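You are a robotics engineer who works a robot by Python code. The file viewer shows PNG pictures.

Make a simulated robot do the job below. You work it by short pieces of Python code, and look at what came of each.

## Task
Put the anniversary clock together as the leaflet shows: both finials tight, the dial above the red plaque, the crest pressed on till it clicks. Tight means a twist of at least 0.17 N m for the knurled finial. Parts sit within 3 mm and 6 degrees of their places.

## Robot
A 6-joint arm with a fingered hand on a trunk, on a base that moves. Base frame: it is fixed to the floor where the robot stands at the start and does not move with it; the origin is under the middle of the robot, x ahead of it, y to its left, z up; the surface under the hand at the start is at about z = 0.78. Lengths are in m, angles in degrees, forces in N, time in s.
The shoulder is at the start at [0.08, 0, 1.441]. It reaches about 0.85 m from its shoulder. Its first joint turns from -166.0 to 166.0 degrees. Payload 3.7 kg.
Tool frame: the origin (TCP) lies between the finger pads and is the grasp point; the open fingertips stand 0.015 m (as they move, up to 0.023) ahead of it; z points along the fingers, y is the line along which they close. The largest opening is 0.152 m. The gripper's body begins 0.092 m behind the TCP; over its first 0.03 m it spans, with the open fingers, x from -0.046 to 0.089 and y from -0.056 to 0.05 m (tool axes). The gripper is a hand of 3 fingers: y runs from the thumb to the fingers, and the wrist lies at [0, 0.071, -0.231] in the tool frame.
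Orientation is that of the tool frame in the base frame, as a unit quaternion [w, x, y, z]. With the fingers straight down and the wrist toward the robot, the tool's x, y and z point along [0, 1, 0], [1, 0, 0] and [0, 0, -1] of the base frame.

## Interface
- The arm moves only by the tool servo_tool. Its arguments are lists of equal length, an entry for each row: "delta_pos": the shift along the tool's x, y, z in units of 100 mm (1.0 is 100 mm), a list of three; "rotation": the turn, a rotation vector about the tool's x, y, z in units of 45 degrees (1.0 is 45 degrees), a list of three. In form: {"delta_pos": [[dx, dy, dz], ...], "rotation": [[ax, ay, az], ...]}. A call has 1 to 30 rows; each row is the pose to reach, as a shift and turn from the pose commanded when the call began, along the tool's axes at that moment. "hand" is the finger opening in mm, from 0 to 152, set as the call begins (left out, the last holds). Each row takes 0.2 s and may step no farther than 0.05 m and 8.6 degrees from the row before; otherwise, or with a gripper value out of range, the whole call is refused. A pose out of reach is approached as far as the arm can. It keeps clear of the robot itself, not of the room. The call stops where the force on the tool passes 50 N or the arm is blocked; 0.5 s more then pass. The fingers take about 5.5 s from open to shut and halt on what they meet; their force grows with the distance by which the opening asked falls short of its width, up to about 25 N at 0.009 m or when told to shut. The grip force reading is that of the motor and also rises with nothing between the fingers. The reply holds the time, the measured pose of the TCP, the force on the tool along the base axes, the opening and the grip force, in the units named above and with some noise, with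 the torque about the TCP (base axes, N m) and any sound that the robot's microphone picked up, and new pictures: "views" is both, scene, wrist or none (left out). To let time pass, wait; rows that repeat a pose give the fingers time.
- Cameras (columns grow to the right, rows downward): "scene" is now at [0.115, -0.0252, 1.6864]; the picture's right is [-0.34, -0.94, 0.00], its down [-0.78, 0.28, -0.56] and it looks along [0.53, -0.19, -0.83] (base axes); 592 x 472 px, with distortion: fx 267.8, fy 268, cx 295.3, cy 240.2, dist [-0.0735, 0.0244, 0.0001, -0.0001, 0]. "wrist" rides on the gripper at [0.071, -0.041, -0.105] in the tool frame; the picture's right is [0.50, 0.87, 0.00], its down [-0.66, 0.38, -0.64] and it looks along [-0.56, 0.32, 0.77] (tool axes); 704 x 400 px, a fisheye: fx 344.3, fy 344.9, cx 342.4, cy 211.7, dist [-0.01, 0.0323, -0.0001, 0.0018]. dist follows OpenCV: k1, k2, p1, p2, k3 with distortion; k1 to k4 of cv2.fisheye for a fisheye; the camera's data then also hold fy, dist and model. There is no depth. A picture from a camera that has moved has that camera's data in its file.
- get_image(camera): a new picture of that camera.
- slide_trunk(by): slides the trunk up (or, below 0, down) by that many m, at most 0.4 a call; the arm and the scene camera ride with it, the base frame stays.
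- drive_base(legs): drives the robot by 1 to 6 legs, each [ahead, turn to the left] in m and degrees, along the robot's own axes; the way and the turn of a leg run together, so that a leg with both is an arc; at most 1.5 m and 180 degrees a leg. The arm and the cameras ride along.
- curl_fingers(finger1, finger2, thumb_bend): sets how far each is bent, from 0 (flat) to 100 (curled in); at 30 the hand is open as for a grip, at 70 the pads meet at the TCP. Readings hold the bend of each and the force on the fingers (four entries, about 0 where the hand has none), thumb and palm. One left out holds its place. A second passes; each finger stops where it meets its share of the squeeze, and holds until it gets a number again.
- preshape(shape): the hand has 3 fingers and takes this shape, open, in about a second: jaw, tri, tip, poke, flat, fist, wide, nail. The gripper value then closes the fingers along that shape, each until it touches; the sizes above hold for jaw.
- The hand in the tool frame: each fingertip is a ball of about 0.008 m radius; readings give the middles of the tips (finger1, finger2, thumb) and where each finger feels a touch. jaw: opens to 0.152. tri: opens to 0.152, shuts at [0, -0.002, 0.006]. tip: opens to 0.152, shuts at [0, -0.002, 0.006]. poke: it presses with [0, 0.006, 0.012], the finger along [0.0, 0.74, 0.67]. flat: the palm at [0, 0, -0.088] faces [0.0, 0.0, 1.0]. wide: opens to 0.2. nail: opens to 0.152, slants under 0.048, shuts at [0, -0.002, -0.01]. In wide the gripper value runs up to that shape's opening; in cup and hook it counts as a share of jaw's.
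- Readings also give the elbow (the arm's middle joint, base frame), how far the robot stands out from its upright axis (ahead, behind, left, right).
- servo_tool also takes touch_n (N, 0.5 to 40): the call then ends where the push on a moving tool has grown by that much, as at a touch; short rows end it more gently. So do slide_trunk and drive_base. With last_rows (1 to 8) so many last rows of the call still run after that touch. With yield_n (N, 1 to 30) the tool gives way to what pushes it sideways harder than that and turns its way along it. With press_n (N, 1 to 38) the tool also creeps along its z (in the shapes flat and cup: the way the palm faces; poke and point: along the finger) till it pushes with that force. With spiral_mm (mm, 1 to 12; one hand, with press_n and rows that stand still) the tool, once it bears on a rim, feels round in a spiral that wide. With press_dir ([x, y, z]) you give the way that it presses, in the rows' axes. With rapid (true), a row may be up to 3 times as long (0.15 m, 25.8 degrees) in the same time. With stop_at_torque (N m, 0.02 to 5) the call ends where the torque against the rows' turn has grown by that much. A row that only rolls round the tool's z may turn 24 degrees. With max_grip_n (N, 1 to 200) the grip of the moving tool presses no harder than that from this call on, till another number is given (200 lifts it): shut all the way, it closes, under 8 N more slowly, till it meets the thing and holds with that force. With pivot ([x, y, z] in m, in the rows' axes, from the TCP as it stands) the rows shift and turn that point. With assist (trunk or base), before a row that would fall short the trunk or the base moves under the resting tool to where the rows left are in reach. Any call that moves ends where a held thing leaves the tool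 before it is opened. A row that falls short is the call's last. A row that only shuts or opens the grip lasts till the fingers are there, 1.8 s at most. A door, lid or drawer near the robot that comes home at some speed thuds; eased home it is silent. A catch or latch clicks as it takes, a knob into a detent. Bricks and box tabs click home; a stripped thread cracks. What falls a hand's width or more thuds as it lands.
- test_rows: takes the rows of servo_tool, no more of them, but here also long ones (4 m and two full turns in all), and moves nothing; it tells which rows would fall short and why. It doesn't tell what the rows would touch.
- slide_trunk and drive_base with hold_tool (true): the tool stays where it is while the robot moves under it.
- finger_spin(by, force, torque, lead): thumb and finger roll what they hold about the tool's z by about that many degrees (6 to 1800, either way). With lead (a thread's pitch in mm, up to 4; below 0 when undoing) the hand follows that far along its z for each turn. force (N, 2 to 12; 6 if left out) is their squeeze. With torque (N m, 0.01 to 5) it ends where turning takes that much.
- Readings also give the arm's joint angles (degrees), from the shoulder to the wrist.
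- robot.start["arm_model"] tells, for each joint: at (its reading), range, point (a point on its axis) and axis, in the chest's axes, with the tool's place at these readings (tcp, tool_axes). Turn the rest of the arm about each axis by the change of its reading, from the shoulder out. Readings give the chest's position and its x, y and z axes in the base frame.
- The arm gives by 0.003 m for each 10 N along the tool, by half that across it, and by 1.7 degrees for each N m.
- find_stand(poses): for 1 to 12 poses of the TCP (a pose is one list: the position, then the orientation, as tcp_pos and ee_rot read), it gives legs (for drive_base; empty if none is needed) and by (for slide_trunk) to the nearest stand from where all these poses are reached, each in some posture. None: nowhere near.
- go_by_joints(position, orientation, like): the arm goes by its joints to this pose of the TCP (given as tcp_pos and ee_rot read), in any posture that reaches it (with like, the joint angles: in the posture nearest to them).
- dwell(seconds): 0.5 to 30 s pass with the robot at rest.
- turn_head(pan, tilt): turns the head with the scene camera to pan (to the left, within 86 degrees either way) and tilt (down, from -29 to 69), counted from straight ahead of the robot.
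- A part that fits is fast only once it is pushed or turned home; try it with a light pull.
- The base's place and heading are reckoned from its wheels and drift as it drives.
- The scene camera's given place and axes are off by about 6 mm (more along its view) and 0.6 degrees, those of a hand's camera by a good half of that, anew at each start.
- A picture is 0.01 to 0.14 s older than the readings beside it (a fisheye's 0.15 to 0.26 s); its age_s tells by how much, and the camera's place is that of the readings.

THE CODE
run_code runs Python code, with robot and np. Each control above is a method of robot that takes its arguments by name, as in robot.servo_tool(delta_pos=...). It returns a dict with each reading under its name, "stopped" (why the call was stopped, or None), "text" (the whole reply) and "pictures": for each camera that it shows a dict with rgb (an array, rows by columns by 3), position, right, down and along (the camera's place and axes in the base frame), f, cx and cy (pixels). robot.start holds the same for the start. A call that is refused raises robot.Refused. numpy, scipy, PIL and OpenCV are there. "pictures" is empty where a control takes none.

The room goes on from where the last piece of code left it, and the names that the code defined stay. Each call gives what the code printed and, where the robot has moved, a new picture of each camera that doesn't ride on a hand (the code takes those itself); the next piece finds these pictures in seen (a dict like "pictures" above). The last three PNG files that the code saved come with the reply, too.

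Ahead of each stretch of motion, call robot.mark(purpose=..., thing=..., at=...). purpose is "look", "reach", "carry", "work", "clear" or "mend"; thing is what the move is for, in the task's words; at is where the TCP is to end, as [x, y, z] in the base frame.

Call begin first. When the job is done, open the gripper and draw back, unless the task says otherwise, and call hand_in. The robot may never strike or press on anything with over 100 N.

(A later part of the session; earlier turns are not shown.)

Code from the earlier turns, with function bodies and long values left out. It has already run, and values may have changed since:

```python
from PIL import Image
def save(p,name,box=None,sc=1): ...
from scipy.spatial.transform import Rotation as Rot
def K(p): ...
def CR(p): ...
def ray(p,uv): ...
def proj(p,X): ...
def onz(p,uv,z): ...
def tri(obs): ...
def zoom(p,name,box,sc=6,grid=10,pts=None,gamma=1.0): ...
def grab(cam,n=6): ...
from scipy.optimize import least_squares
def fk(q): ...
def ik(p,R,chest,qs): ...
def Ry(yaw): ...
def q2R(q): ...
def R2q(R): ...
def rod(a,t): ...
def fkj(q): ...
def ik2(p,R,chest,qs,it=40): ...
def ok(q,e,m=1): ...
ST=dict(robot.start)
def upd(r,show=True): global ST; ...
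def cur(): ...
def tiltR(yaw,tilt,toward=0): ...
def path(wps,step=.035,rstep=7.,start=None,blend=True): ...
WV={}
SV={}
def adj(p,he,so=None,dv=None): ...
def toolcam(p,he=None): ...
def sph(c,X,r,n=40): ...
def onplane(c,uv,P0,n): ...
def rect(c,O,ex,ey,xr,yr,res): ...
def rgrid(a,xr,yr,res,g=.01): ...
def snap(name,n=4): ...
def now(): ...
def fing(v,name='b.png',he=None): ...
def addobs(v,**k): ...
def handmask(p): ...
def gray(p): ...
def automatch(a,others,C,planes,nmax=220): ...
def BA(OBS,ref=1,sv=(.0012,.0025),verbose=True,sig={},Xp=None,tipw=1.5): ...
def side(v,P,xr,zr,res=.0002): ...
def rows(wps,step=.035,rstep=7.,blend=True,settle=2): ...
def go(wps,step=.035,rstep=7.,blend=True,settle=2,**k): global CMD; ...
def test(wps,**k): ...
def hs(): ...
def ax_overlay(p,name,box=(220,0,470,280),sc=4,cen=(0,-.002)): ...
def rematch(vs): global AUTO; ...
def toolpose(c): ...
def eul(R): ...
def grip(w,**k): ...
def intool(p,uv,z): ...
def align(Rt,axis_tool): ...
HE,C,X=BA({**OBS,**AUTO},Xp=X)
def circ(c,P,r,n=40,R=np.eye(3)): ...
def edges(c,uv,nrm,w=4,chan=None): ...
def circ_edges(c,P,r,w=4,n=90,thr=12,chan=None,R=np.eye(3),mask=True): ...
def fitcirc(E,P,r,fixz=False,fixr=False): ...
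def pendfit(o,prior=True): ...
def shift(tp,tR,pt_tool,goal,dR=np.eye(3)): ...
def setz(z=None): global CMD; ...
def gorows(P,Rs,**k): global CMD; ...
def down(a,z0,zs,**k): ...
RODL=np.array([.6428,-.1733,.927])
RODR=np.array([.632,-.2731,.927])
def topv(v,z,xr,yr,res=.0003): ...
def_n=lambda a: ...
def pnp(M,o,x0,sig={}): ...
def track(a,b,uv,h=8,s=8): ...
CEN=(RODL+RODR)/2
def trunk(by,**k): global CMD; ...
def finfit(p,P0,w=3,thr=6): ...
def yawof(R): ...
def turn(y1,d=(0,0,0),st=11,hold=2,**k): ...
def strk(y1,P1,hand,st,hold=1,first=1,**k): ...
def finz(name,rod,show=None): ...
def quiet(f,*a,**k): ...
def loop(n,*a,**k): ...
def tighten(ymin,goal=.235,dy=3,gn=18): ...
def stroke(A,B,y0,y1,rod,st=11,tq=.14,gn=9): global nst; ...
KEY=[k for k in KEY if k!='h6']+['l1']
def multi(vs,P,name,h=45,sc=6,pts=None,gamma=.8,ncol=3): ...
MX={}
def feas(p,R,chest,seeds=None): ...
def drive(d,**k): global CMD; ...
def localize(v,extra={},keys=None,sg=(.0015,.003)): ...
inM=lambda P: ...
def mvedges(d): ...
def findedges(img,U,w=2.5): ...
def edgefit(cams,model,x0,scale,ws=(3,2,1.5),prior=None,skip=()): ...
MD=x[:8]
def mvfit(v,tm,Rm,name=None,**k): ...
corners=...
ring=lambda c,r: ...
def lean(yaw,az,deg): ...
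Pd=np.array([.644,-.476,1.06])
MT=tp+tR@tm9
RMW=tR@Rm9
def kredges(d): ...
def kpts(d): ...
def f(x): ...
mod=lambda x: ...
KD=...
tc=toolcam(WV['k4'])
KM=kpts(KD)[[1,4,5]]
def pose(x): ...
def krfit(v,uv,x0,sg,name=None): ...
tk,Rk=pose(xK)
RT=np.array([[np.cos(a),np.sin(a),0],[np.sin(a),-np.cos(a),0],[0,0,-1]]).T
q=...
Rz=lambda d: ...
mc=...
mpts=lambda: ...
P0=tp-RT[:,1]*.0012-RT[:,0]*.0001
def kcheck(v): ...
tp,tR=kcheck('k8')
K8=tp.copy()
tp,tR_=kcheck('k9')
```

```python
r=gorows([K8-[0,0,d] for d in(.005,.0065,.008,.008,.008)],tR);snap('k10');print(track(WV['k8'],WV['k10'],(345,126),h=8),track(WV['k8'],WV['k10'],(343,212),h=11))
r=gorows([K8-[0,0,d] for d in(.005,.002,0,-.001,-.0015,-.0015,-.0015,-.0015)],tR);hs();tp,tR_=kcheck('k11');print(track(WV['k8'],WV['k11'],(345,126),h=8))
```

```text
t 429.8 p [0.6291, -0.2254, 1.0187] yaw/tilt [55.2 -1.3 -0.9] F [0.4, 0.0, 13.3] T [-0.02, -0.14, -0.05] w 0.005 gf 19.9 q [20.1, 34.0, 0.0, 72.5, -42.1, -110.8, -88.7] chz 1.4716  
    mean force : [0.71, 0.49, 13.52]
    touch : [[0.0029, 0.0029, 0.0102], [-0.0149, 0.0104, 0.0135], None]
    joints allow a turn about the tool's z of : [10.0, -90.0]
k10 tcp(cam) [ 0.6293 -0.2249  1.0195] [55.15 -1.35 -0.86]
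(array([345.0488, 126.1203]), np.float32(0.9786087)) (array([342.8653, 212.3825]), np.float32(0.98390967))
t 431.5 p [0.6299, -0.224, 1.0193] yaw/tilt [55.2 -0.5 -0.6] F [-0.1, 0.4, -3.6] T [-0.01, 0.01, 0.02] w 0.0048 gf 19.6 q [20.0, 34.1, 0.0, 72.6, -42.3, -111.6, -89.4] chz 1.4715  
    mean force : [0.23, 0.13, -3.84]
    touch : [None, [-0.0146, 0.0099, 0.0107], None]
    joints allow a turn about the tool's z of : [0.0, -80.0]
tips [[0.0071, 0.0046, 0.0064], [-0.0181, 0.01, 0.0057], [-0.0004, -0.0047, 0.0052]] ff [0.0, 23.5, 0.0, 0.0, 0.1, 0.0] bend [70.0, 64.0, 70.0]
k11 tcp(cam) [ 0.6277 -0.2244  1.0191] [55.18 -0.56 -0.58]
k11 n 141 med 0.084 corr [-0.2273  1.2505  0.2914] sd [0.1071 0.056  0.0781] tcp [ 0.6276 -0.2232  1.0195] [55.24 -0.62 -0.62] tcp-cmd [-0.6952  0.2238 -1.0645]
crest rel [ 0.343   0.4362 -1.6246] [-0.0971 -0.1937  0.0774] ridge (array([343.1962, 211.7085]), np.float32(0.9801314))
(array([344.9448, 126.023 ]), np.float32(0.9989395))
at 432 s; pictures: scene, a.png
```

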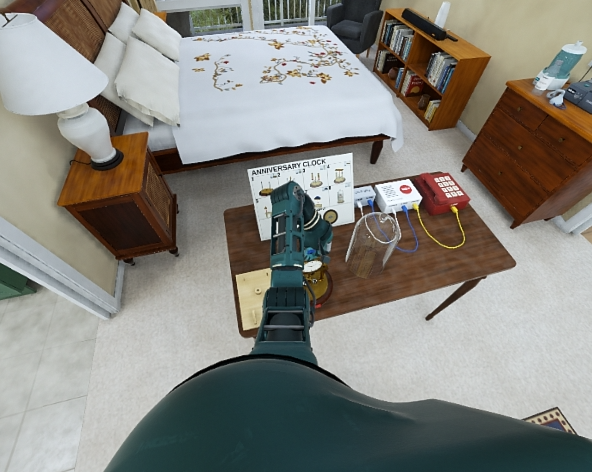

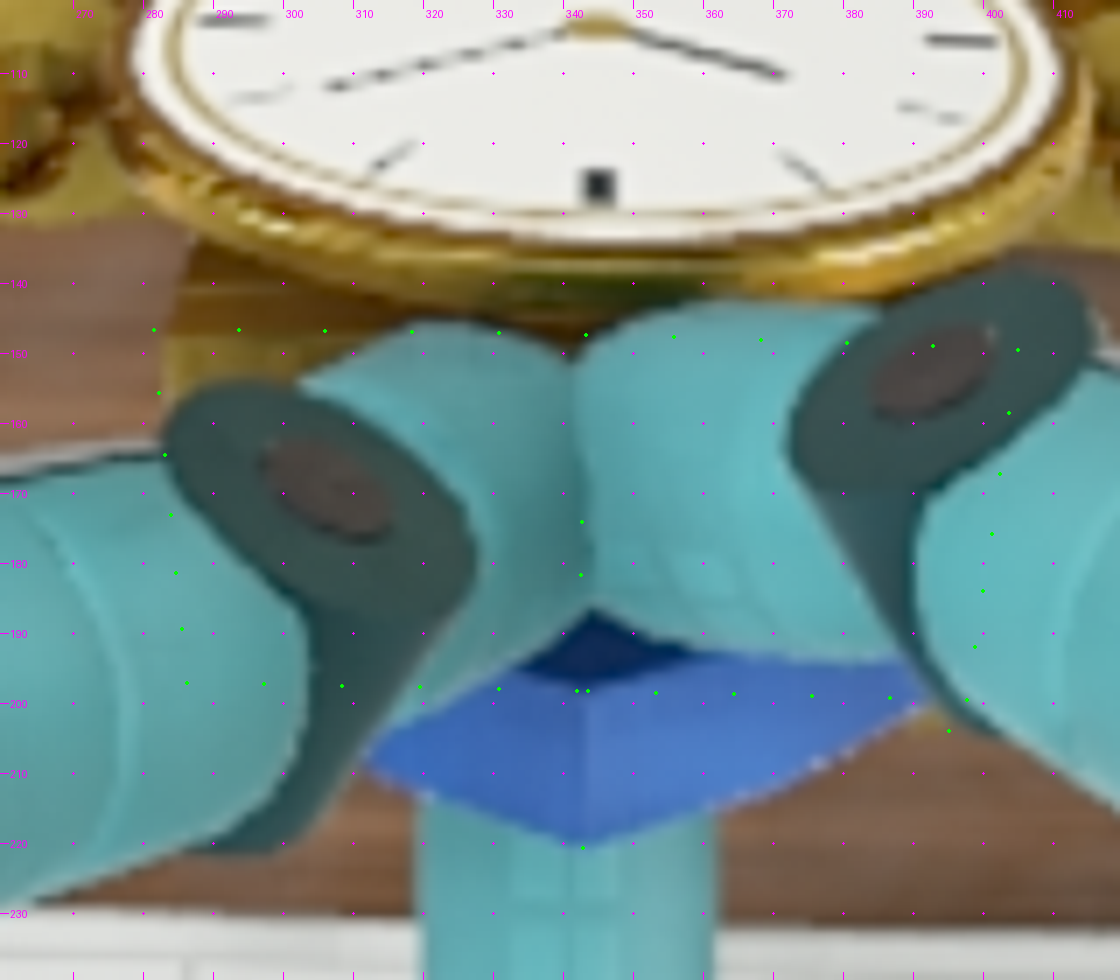

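```python
r=gorows([K8+[0,0,d] for d in(0,-.0015)],tR)
robot.mark(purpose='clear',thing='crest',at=[.628,-.224,1.06])
r=gorows([K8+[0,0,d] for d in(-.0015,-.001,-.0005,0,0,0,0)],tR,hand=48);hs();tp,tR_=kcheck('k12');save(WV['k12'],'w.png',None,2)
```

```text
t 432.8 p [0.6295, -0.224, 1.0189] yaw/tilt [55.2 -0.7 -0.7] F [0.8, -0.9, 2.8] T [-0.03, -0.08, 0.0] w 0.0049 gf 14.0 q [20.1, 33.9, 0.0, 72.8, -42.3, -111.4, -89.3] chz 1.4715  
    touch : [None, [-0.0151, 0.0101, 0.0103], None]
    joints allow a turn about the tool's z of : [0.0, -90.0]
t 435.0 p [0.6282, -0.2243, 1.0194] yaw/tilt [55.2 -0.6 -0.7] F [1.0, -1.2, 0.8] T [-0.02, 0.0, -0.02] w 0.0487 gf 0.1 q [20.1, 33.9, 0.0, 72.9, -42.3, -111.5, -89.4] chz 1.472  
    mean force : [-0.1, -0.07, 0.05]
    joints allow a turn about the tool's z of : [0.0, -80.0]
tips [[0.0281, 0.016, 0.0059], [-0.028, 0.0169, 0.0066], [-0.0001, -0.0328, 0.0063]] ff [0.0, 0.0, 0.0, 0.1, 0.0, 0.0] bend [57.0, 57.0, 57.0]
k12 tcp(cam) [ 0.627  -0.2243  1.0204] [55.25 -0.6  -0.54]
k12 n 119 med 0.077 corr [-1.6463  1.2272 -1.8318] sd [0.1296 0.0552 0.0987] tcp [ 0.6257 -0.2232  1.0189] [55.32 -0.81 -0.66] tcp-cmd [-2.5645  0.2383 -0.1281]
crest rel [ 0.16   -1.3497 -1.0971] [-0.1726 -0.2118 -0.1095] ridge (array([338.6607, 220.0564]), np.float32(0.3372462))
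at 435 s; pictures: scene, a.png, w.png
```

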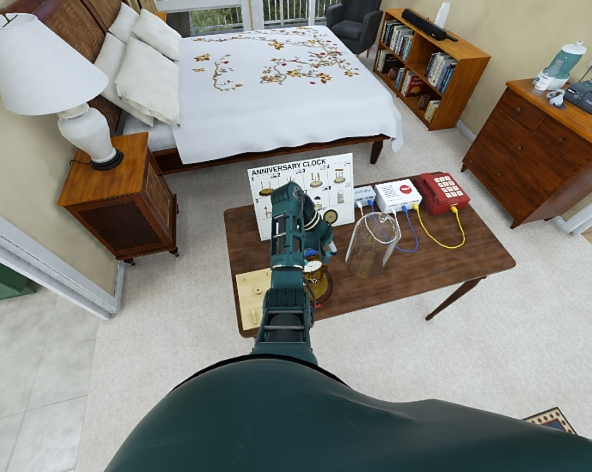

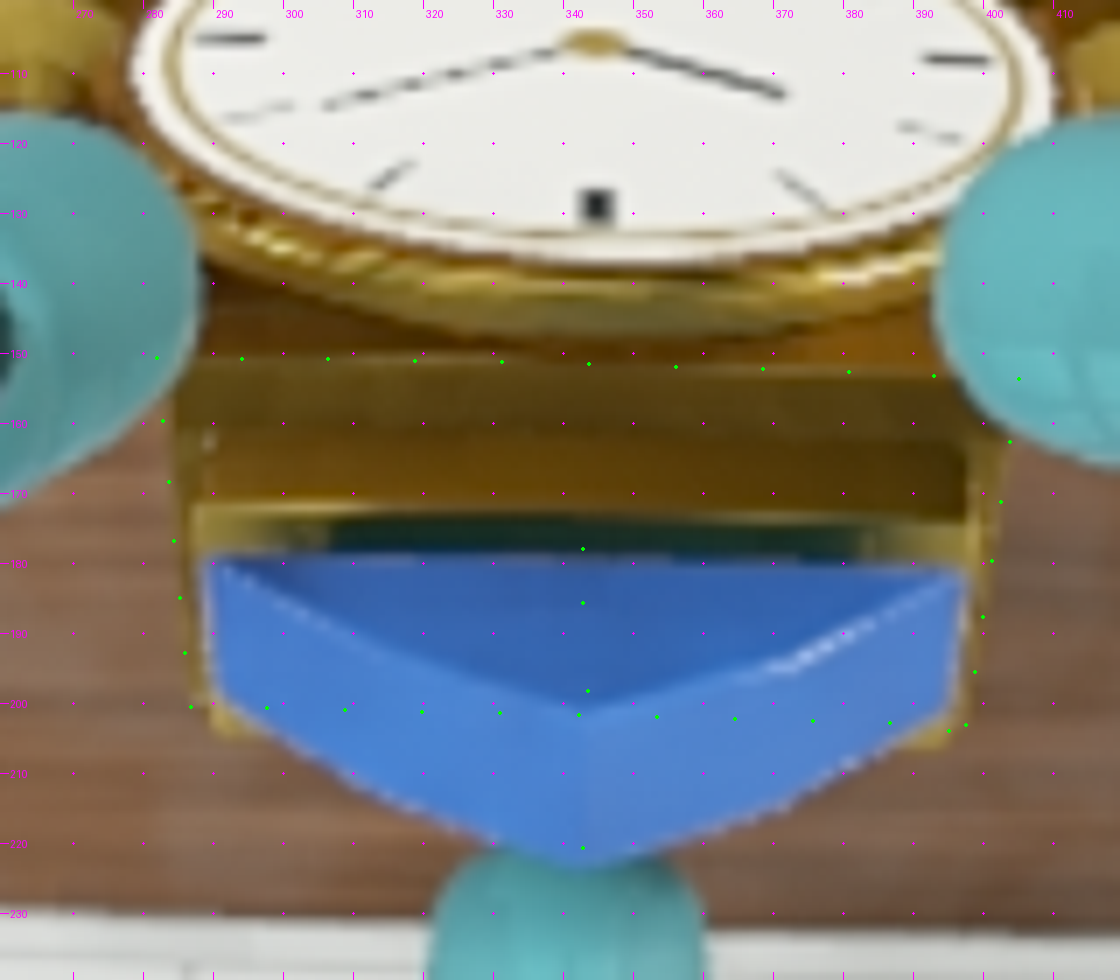

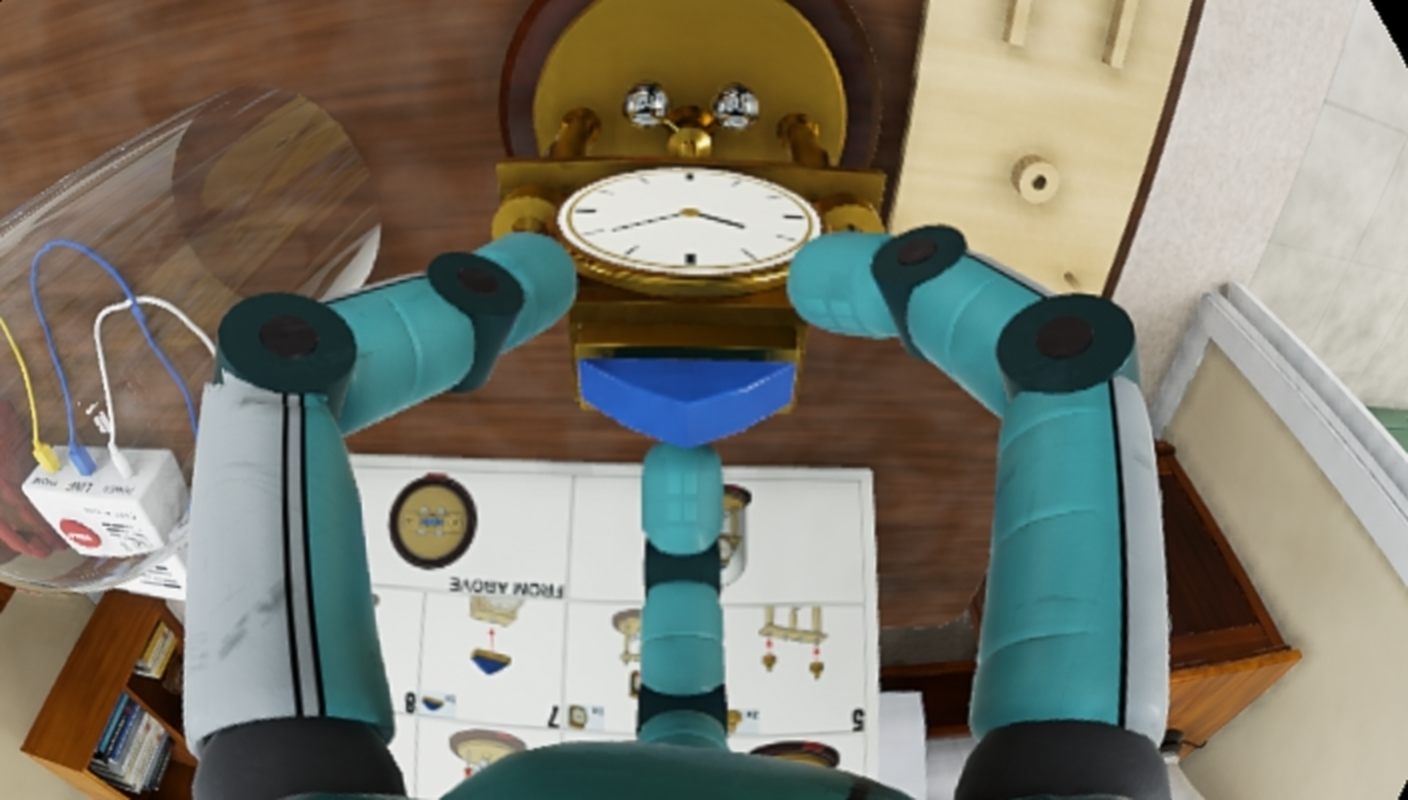

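```python
print(proj(C['k12'],MT+kpts(KD)@RMW.T).round(1))
SV['k12']=grab('scene',12);C['Sk12']=SV['k12']
DC=np.array([.644,-.476,.776]);th=np.linspace(0,2*np.pi,36,endpoint=False)
multi(['k7','k12','m0','w0','k5','k1'],DC,'a.png',h=80,sc=3,pts=ring(DC,.078),gamma=.65)
multi(['w0','l0','Sm1','Sm2','Sm3','Sk12'],Pd,'b.png',h=30,sc=8,pts=[Pd],gamma=1)
```

```text
[[399.  172.2]
 [394.2 204.8]
 [290.2 202.3]
 [287.3 169.5]
 [342.7 199.4]
 [342.  221.4]
 [343.  176.6]
 [343.2 170.5]
 [343.3 161.1]
 [392.5 194.9]]
at 435 s; pictures: a.png, b.png
```

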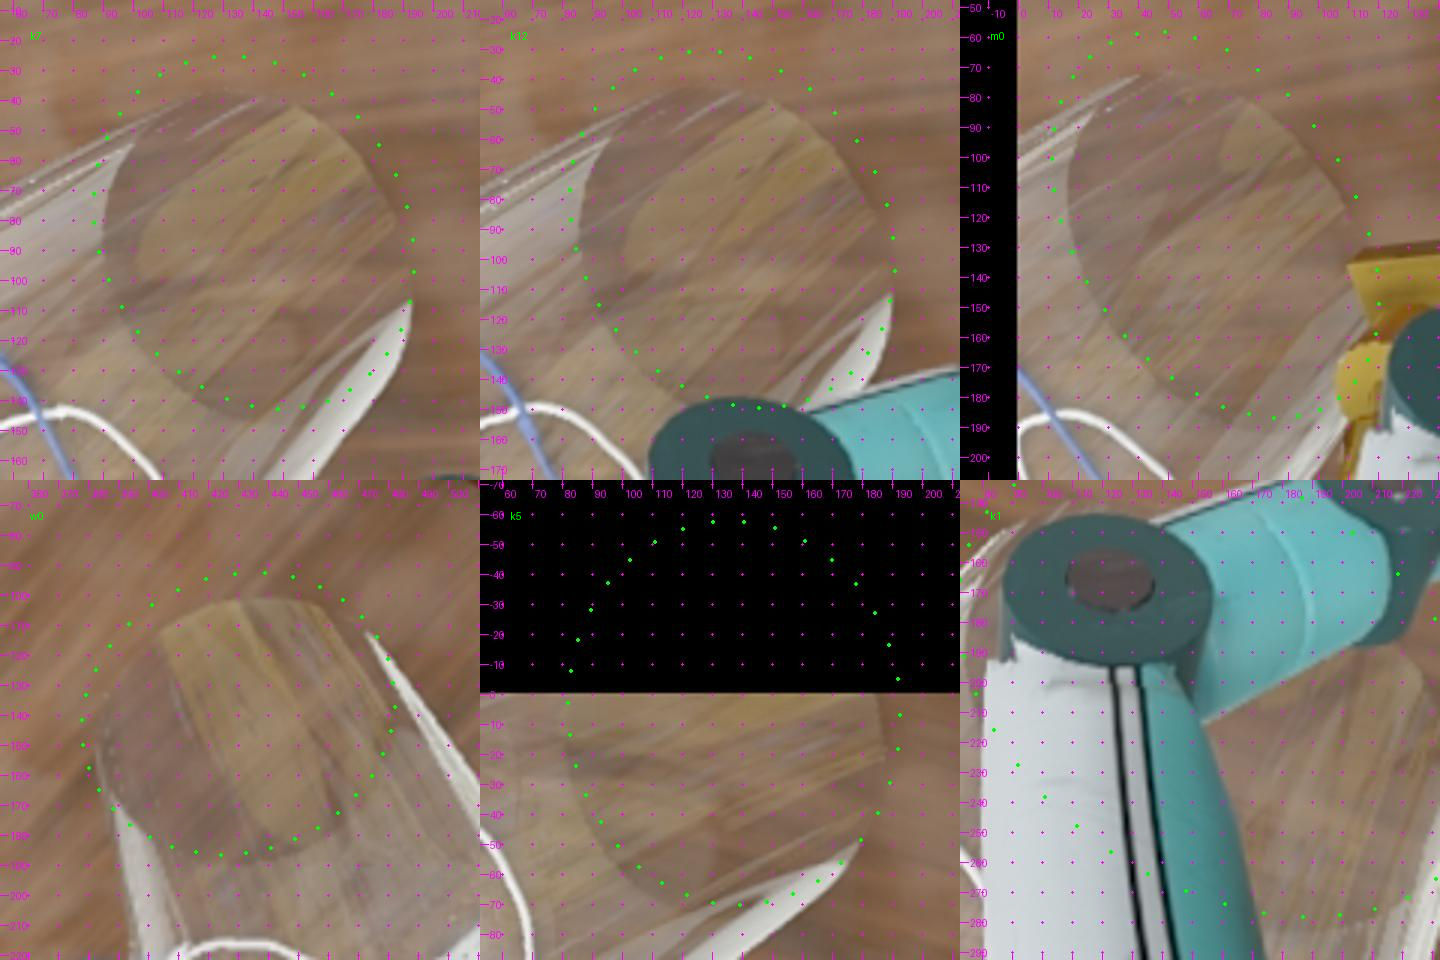

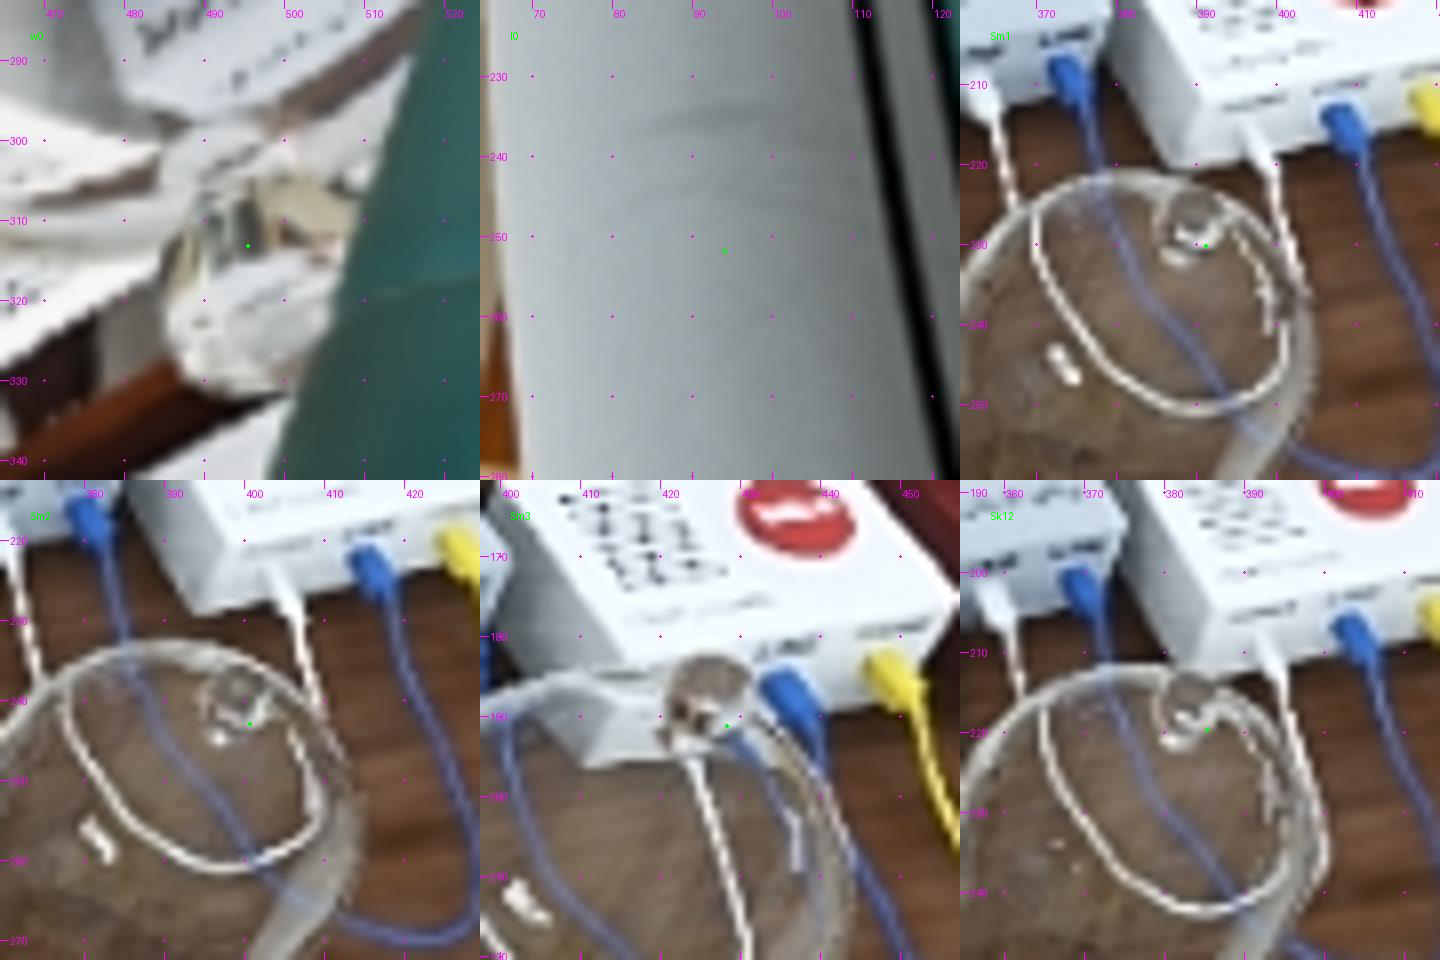

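```python
pts_={'k7':[(100.3,54),(92,72),(89.8,88),(97,116),(114,137),(134,146),(192.5,107),(187,80),(170,54),(152,41.5),(128,37)],'m0':[(25,85),(16.5,110),(21,141),(40,174),(67,192),(109,116),(75,81)],'w0':[(404,111),(430,101.3),(456,104.5),(473,112),(482,132),(466,173),(440,185.5),(388.5,169),(384.5,150)],'k5':[(83,25),(95,52),(120,69),(178.5,49),(187,21),(185,2)]}
for z in(.776,.78):
  for v,u in pts_.items():
    P=onz(C[v],u,z);s=least_squares(lambda x:np.hypot(P[:,0]-x[0],P[:,1]-x[1])-x[2],[.65,-.47,.07]);print(z,v,s.x,np.round(s.fun*1e3,1))
print(tri([(C['w0'],(499.5,317.7)),(C['Sm3'],(426,187.7)),(C['Sk12'],(382.7,216.6))]))
L_=np.array([.92,-.30,.82])
cand=sorted([(np.linalg.norm(C[v]['position']-[.92,-.2,.82]),v) for v in C if 20<proj(C[v],[.92,-.2,.82])[0]<680 and 20<proj(C[v],[.92,-.2,.82])[1]<380]);print(cand[:30])
ims=[]
for v,b in(('k5',(250,210,310,280)),('k5',(65,205,125,275)),('l0',(352,128,412,198)),('m7',(18,50,78,120))):
    ims.append(np.array(Image.fromarray(C[v]['rgb'].astype(np.uint8)).crop(b).resize((420,490),Image.BICUBIC).rotate(180)))
Image.fromarray(np.hstack(ims)).save('a.png')
```

```text
0.776 k7 [ 0.6568 -0.4795  0.076 ] [-1.1 -1.7 -0.4  1.5  2.  -1.9  0.2 -0.9 -0.   0.8  1.5]
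0.776 m0 [ 0.6619 -0.4807  0.0792] [ 0.2 -1.7 -0.5  3.2 -1.8 -0.6  1.3]
0.776 w0 [ 0.652  -0.4789  0.0741] [ 0.5 -1.4 -2.2  2.5  0.9 -0.1 -1.8  2.1 -0.6]
0.776 k5 [ 0.6514 -0.4792  0.0753] [ 0.2  1.  -1.8  1.4  0.5 -1.3]
0.78 k7 [ 0.6556 -0.4765  0.0752] [-1.1 -1.7 -0.4  1.5  2.  -1.9  0.2 -0.9 -0.   0.8  1.5]
0.78 m0 [ 0.6604 -0.4759  0.078 ] [ 0.2 -1.6 -0.5  3.1 -1.8 -0.6  1.2]
0.78 w0 [ 0.6498 -0.4776  0.0734] [ 0.5 -1.3 -2.2  2.5  0.9 -0.1 -1.8  2.  -0.6]
0.78 k5 [ 0.6504 -0.4768  0.0746] [ 0.2  1.  -1.7  1.3  0.5 -1.2]
(array([ 0.6591, -0.4801,  1.0569]), [array([ 1.9, -1.5]), array([-0.5, -0.1]), array([ 1.1, -0. ])])
[(np.float64(0.28181160522897997), 'c1'), (np.float64(0.3512288563808339), 'd5'), (np.float64(0.3695760196803842), 'h5'), (np.float64(0.37411045039757246), 'f1'), (np.float64(0.380475362683936), 'h4'), (np.float64(0.3824309514036333), 'e15'), (np.float64(0.3825664265208606), 'e14'), (np.float64(0.38282803610449095), 'v2'), (np.float64(0.38520493917047294), 'e13'), (np.float64(0.3869149291009814), 'p1'), (np.float64(0.3879733117468588), 'f2'), (np.float64(0.39685034902285515), 'e12'), (np.float64(0.40609052903947307), 'c5'), (np.float64(0.4127495131867716), 's35'), (np.float64(0.4162604158254832), 's26'), (np.float64(0.4164221446969287), 's28'), (np.float64(0.4164620356043959), 's32'), (np.float64(0.41663748396262645), 's33'), (np.float64(0.4167107373425639), 's29'), (np.float64(0.4168564186839688), 's31'), (np.float64(0.4168650052466968), 's27'), (np.float64(0.4169309633376459), 's34'), (np.float64(0.41710858284294633), 's30'), (np.float64(0.41718066581587787), 's25'), (np.float64(0.4171927586460895), 's21'), (np.float64(0.4173055890444494), 's24'), (np.float64(0.41735706195695527), 's23'), (np.float64(0.4174629567666206), 'f11'), (np.float64(0.4174766963015789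), 'f8'), (np.float64(0.41764606091291495), 's22')]
at 435 s; pictures: a.png
```

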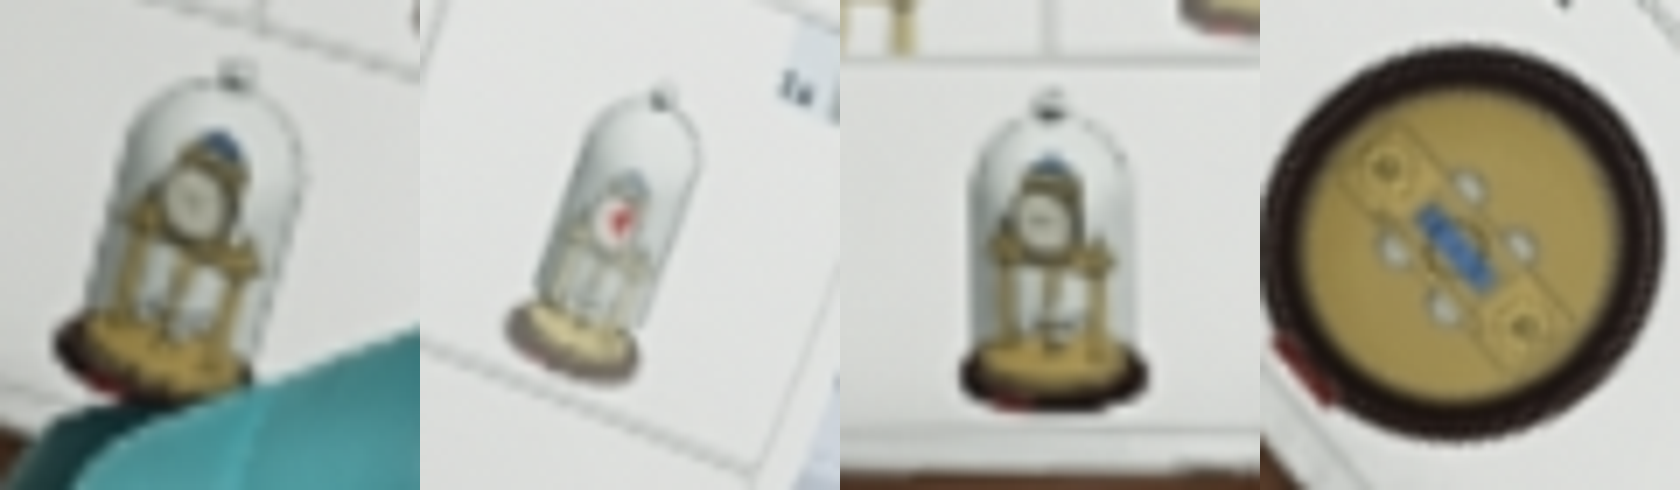

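```python
th=np.linspace(0,2*np.pi,72,endpoint=False)
rg=np.vstack([ring(np.r_[CEN[:2],.807],.0737),ring(np.r_[CEN[:2],.776],.096)])
zoom(C['k2'],'a.png',(345,220,560,400),6,gamma=.55,pts=proj(C['k2'],rg))
zoom(C['k1'],'b.png',(345,180,560,360),6,gamma=.55,pts=proj(C['k1'],rg))
KN=np.array([.655,-.479,1.057]);qn=np.array([45,50,0,55,-10,-90,-150.]);bx=ST['chest position'][0];print(bx)
ys=np.arange(60,150,5)
for cz in(1.47,1.44,1.41,1.38,1.35,1.3):
    print(cz,[(z,(lambda l:(int(l[0]),int(l[-1])) if l else None)([y for y in ys if (q:=feas((KN[0],KN[1],z),Ry(y),(bx,0,cz),[qn])) is not None and q[6]<0])) for z in(1.06,1.10,1.14,1.2,1.26,1.325)])
for b in(.135,.1,.07,.04,.02,0):
    print(b,[(z,(lambda l:(int(l[0]),int(l[-1])) if l else None)([y for y in ys if (q:=feas((CEN[0],CEN[1],z),Ry(y),(b,0,1.477),[qn])) is not None and q[6]<0])) for z in(1.075,1.14,1.2,1.26,1.30,1.325)])
```

```text
0.1349
1.47 [(1.06, None), (1.1, (120, 125)), (1.14, (105, 125)), (1.2, (95, 125)), (1.26, (95, 120)), (1.325, (100, 120))]
1.44 [(1.06, None), (1.1, (110, 125)), (1.14, (100, 125)), (1.2, (95, 120)), (1.26, (95, 120)), (1.325, (110, 120))]
1.41 [(1.06, (110, 125)), (1.1, (100, 125)), (1.14, (95, 125)), (1.2, (95, 120)), (1.26, (100, 120)), (1.325, None)]
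1.38 [(1.06, (105, 125)), (1.1, (95, 125)), (1.14, (95, 120)), (1.2, (95, 120)), (1.26, (110, 120)), (1.325, None)]
1.35 [(1.06, (100, 125)), (1.1, (95, 120)), (1.14, (95, 120)), (1.2, (100, 120)), (1.26, (120, 120)), (1.325, None)]
1.3 [(1.06, (95, 120)), (1.1, (95, 120)), (1.14, (100, 120)), (1.2, (115, 120)), (1.26, None), (1.325, None)]
0.135 [(1.075, (65, 140)), (1.14, (80, 140)), (1.2, (100, 135)), (1.26, None), (1.3, None), (1.325, None)]
0.1 [(1.075, (60, 145)), (1.14, (70, 140)), (1.2, (90, 140)), (1.26, (105, 140)), (1.3, None), (1.325, None)]
0.07 [(1.075, (60, 145)), (1.14, (60, 145)), (1.2, (80, 140)), (1.26, (90, 140)), (1.3, (105, 140)), (1.325, (110, 140))]
0.04 [(1.075, (65, 145)), (1.14, (60, 145)), (1.2, (60, 145)), (1.26, (75, 145)), (1.3, (85, 140)), (1.325, (90, 140))]
0.02 [(1.075, (80, 145)), (1.14, (70, 145)), (1.2, (65, 145)), (1.26, (60, 145)), (1.3, (65, 145)), (1.325, (65, 145))]
0 [(1.075, (100, 145)), (1.14, (85, 145)), (1.2, (80, 145)), (1.26, (80, 145)), (1.3, (80, 145)), (1.325, (80, 145))]
at 435 s; pictures: a.png, b.png
```

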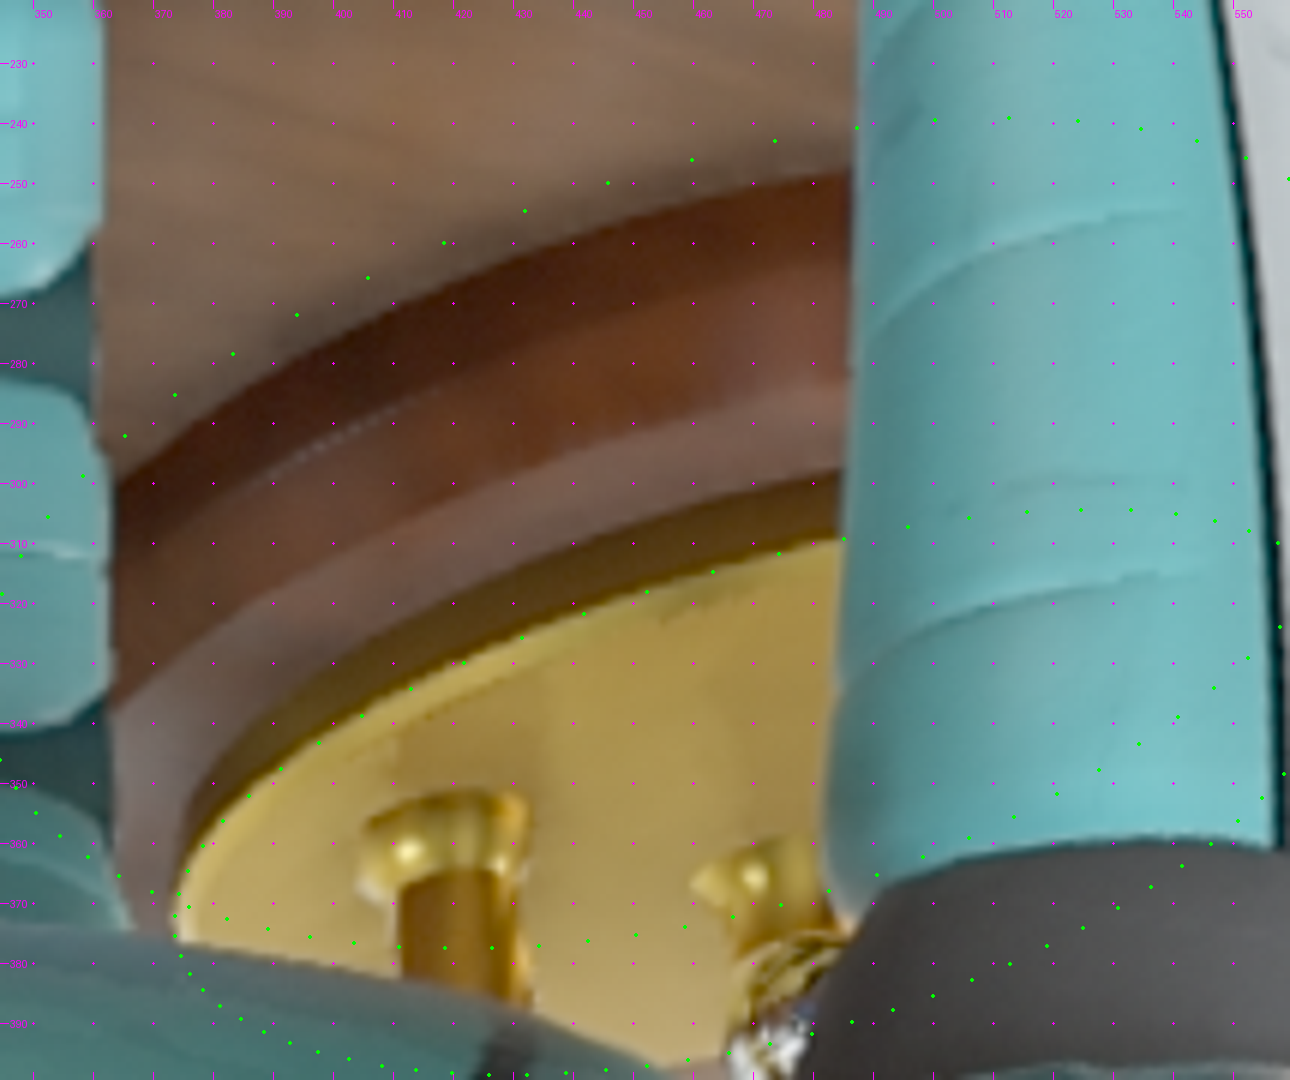

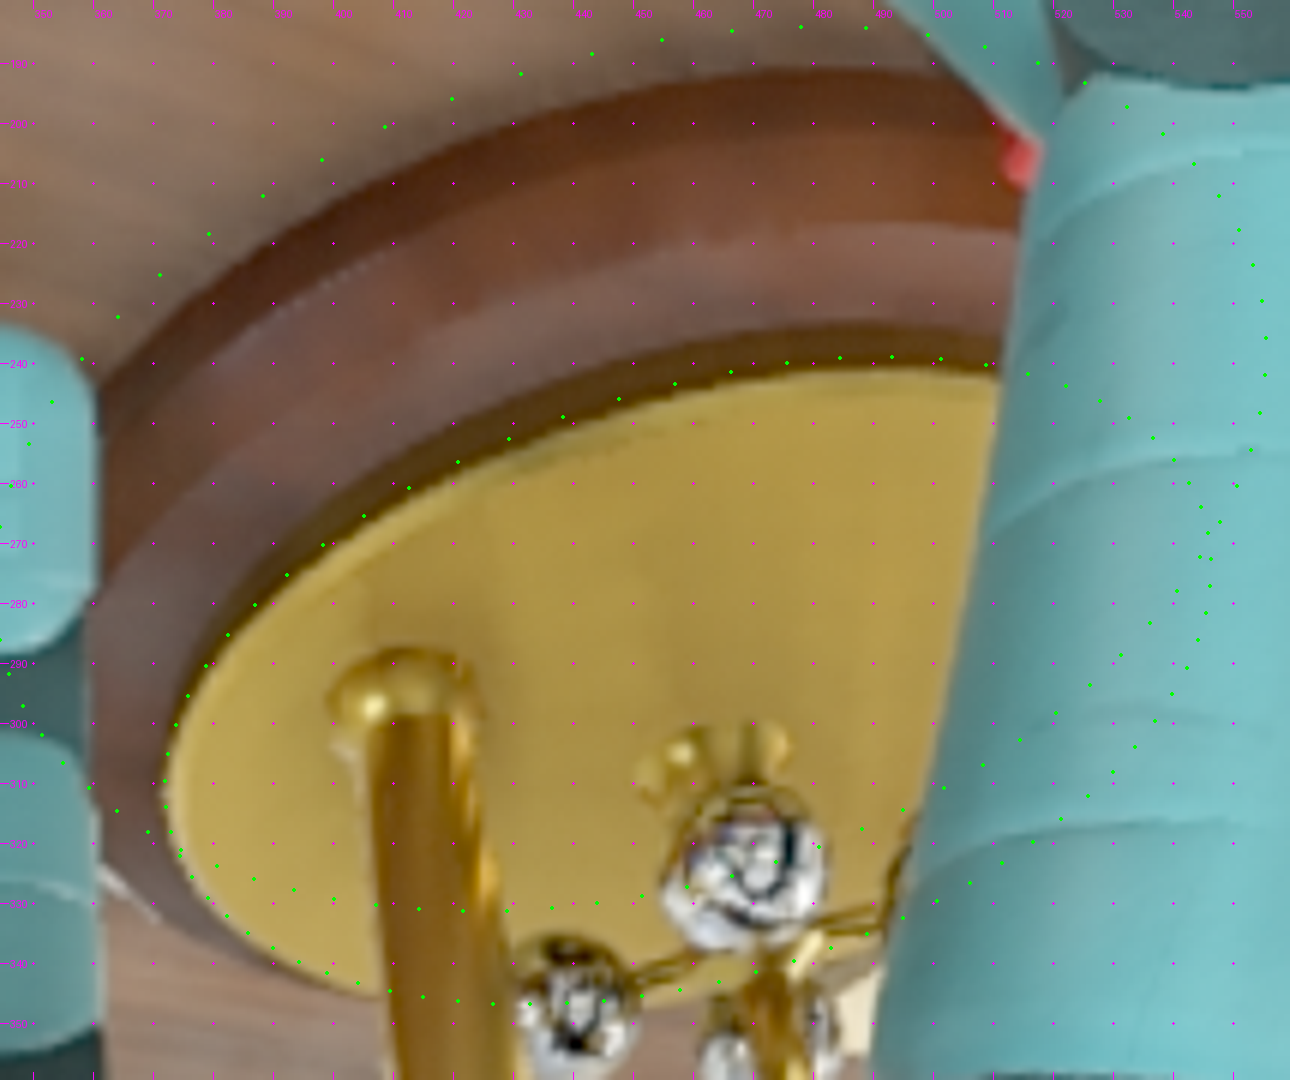

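```python
tp,tR=toolpose(C['k12']);CMD=(tp.copy(),tR.copy())
W=[((.6265,-.2232,1.048),59),((.637,-.29,1.125),80),((KN[0],KN[1],1.195),112)]
if test(W):
    robot.mark(purpose='reach',thing='glass dome',at=[.655,-.479,1.06])
    go(W,step=.033);snap('n1',8);tp,tR=localize('n1',keys=KEY+['w0','m7','k5','k7'],sg=(.005,.008));save(WV['n1'],'w.png',None,2)
    u=proj(C['n1'],KN).astype(int);zoom(C['n1'],'a.png',(u[0]-50,u[1]-50,u[0]+50,u[1]+50),9,pts=sph(C['n1'],KN,.0125))
```

```text
every row is in reach
t 438.3 p [0.6545, -0.4824, 1.1957] yaw/tilt [111.8   0.4   0.4] F [0.0, -0.5, 0.7] T [0.01, 0.0, -0.01] w 0.0487 gf 0.0 q [45.2, 67.9, 0.0, 40.7, -15.4, -71.9, -157.1] chz 1.472  
    joints allow a turn about the tool's z of : [20.0, -10.0]
  cmd [ 0.655 -0.479  1.195] read-cmd [-0.5 -3.4  0.7] cam-cmd [-1.4897 -1.9958  0.0159]
n1 tcp(cam) [ 0.6535 -0.481   1.195 ] [111.7    0.32   0.27]
n1 n 67 med 0.054 corr [-0.1495  0.4456  0.5152] sd [0.2369 0.2032 0.2186] tcp [ 0.6534 -0.4805  1.1956] [112.02   0.1    0.16] tcp-cmd [-1.5603 -1.4692  0.6123]
at 438 s; pictures: scene, w.png, a.png
```

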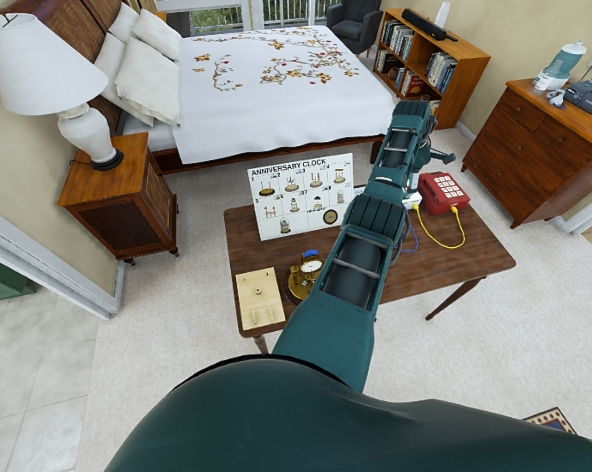

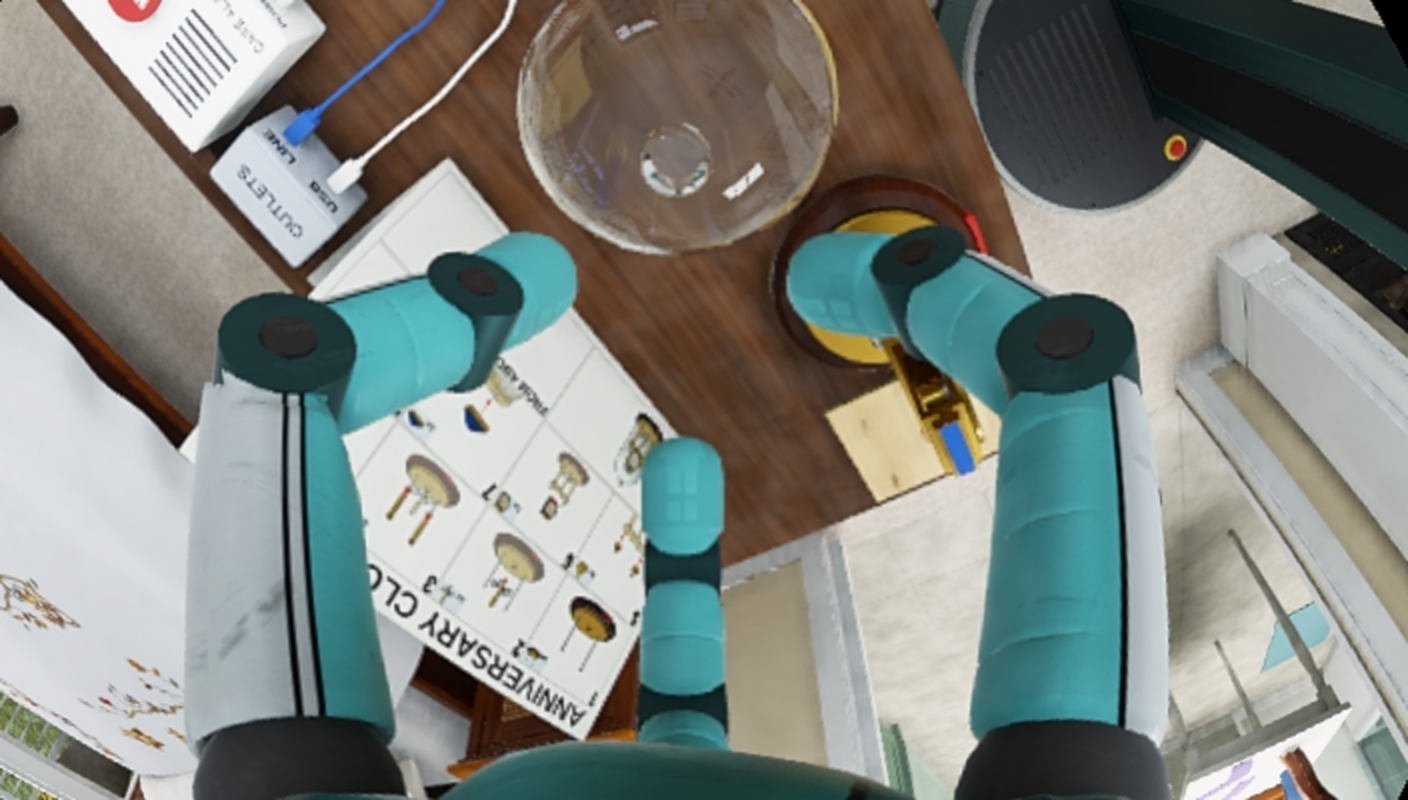

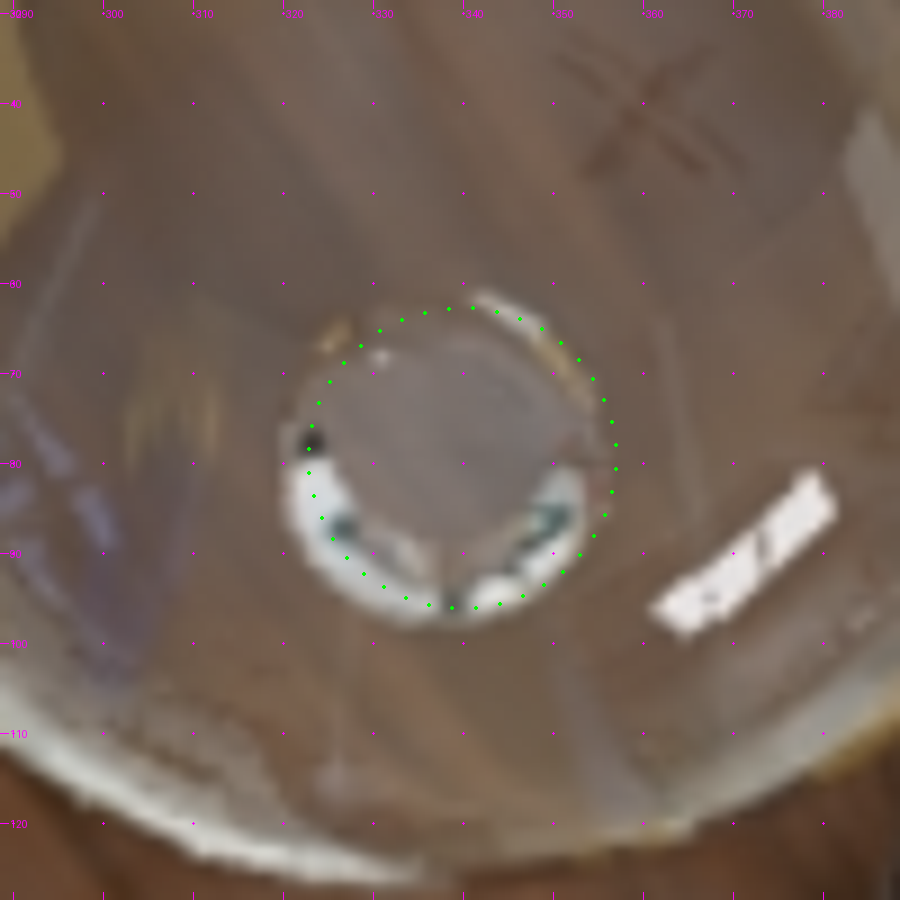

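```python
CMD=(tp.copy(),tR.copy())
trunk(-.088);snap('n2',10);tp,tR=localize('n2',keys=KEY+['w0','m7','k5','k7','n1'],sg=(.005,.008));save(WV['n2'],'w.png',None,2)
u=proj(C['n2'],KN).astype(int);zoom(C['n2'],'a.png',(u[0]-50,u[1]-50,u[0]+50,u[1]+50),9,pts=sph(C['n2'],KN,.0125))
kp=MT+kpts(KD)@RMW.T
multi(['n1','n2'],MT,'b.png',h=30,sc=11,pts=np.vstack([kp[:6],[MT+RMW@[sx*MD[0],sy*MD[1],0] for sx in(-1,1) for sy in(-1,1)],[MT+RMW@[-KD[0],sy*KD[1],0] for sy in(-1,1)]]),ncol=2)
```

```text
t 439.8 p [0.6554, -0.4798, 1.1095] yaw/tilt [111.8   0.3   0.3] F [-0.2, 0.5, -0.2] T [0.0, -0.01, -0.02] w 0.0487 gf 0.0 q [45.1, 67.9, 0.0, 41.0, -15.4, -72.3, -157.1] chz 1.3848  
n2 tcp(cam) [ 0.6551 -0.4803  1.108 ] [111.81   0.28   0.19]
n2 n 107 med 0.045 corr [-1.1859 -0.5181 -0.8153] sd [0.1302 0.1034 0.1059] tcp [ 0.6539 -0.4805  1.1074] [111.8    0.26   0.36] tcp-cmd [ 0.491  -0.0676 -0.255 ]
at 440 s; pictures: scene, w.png, a.png, b.png
```

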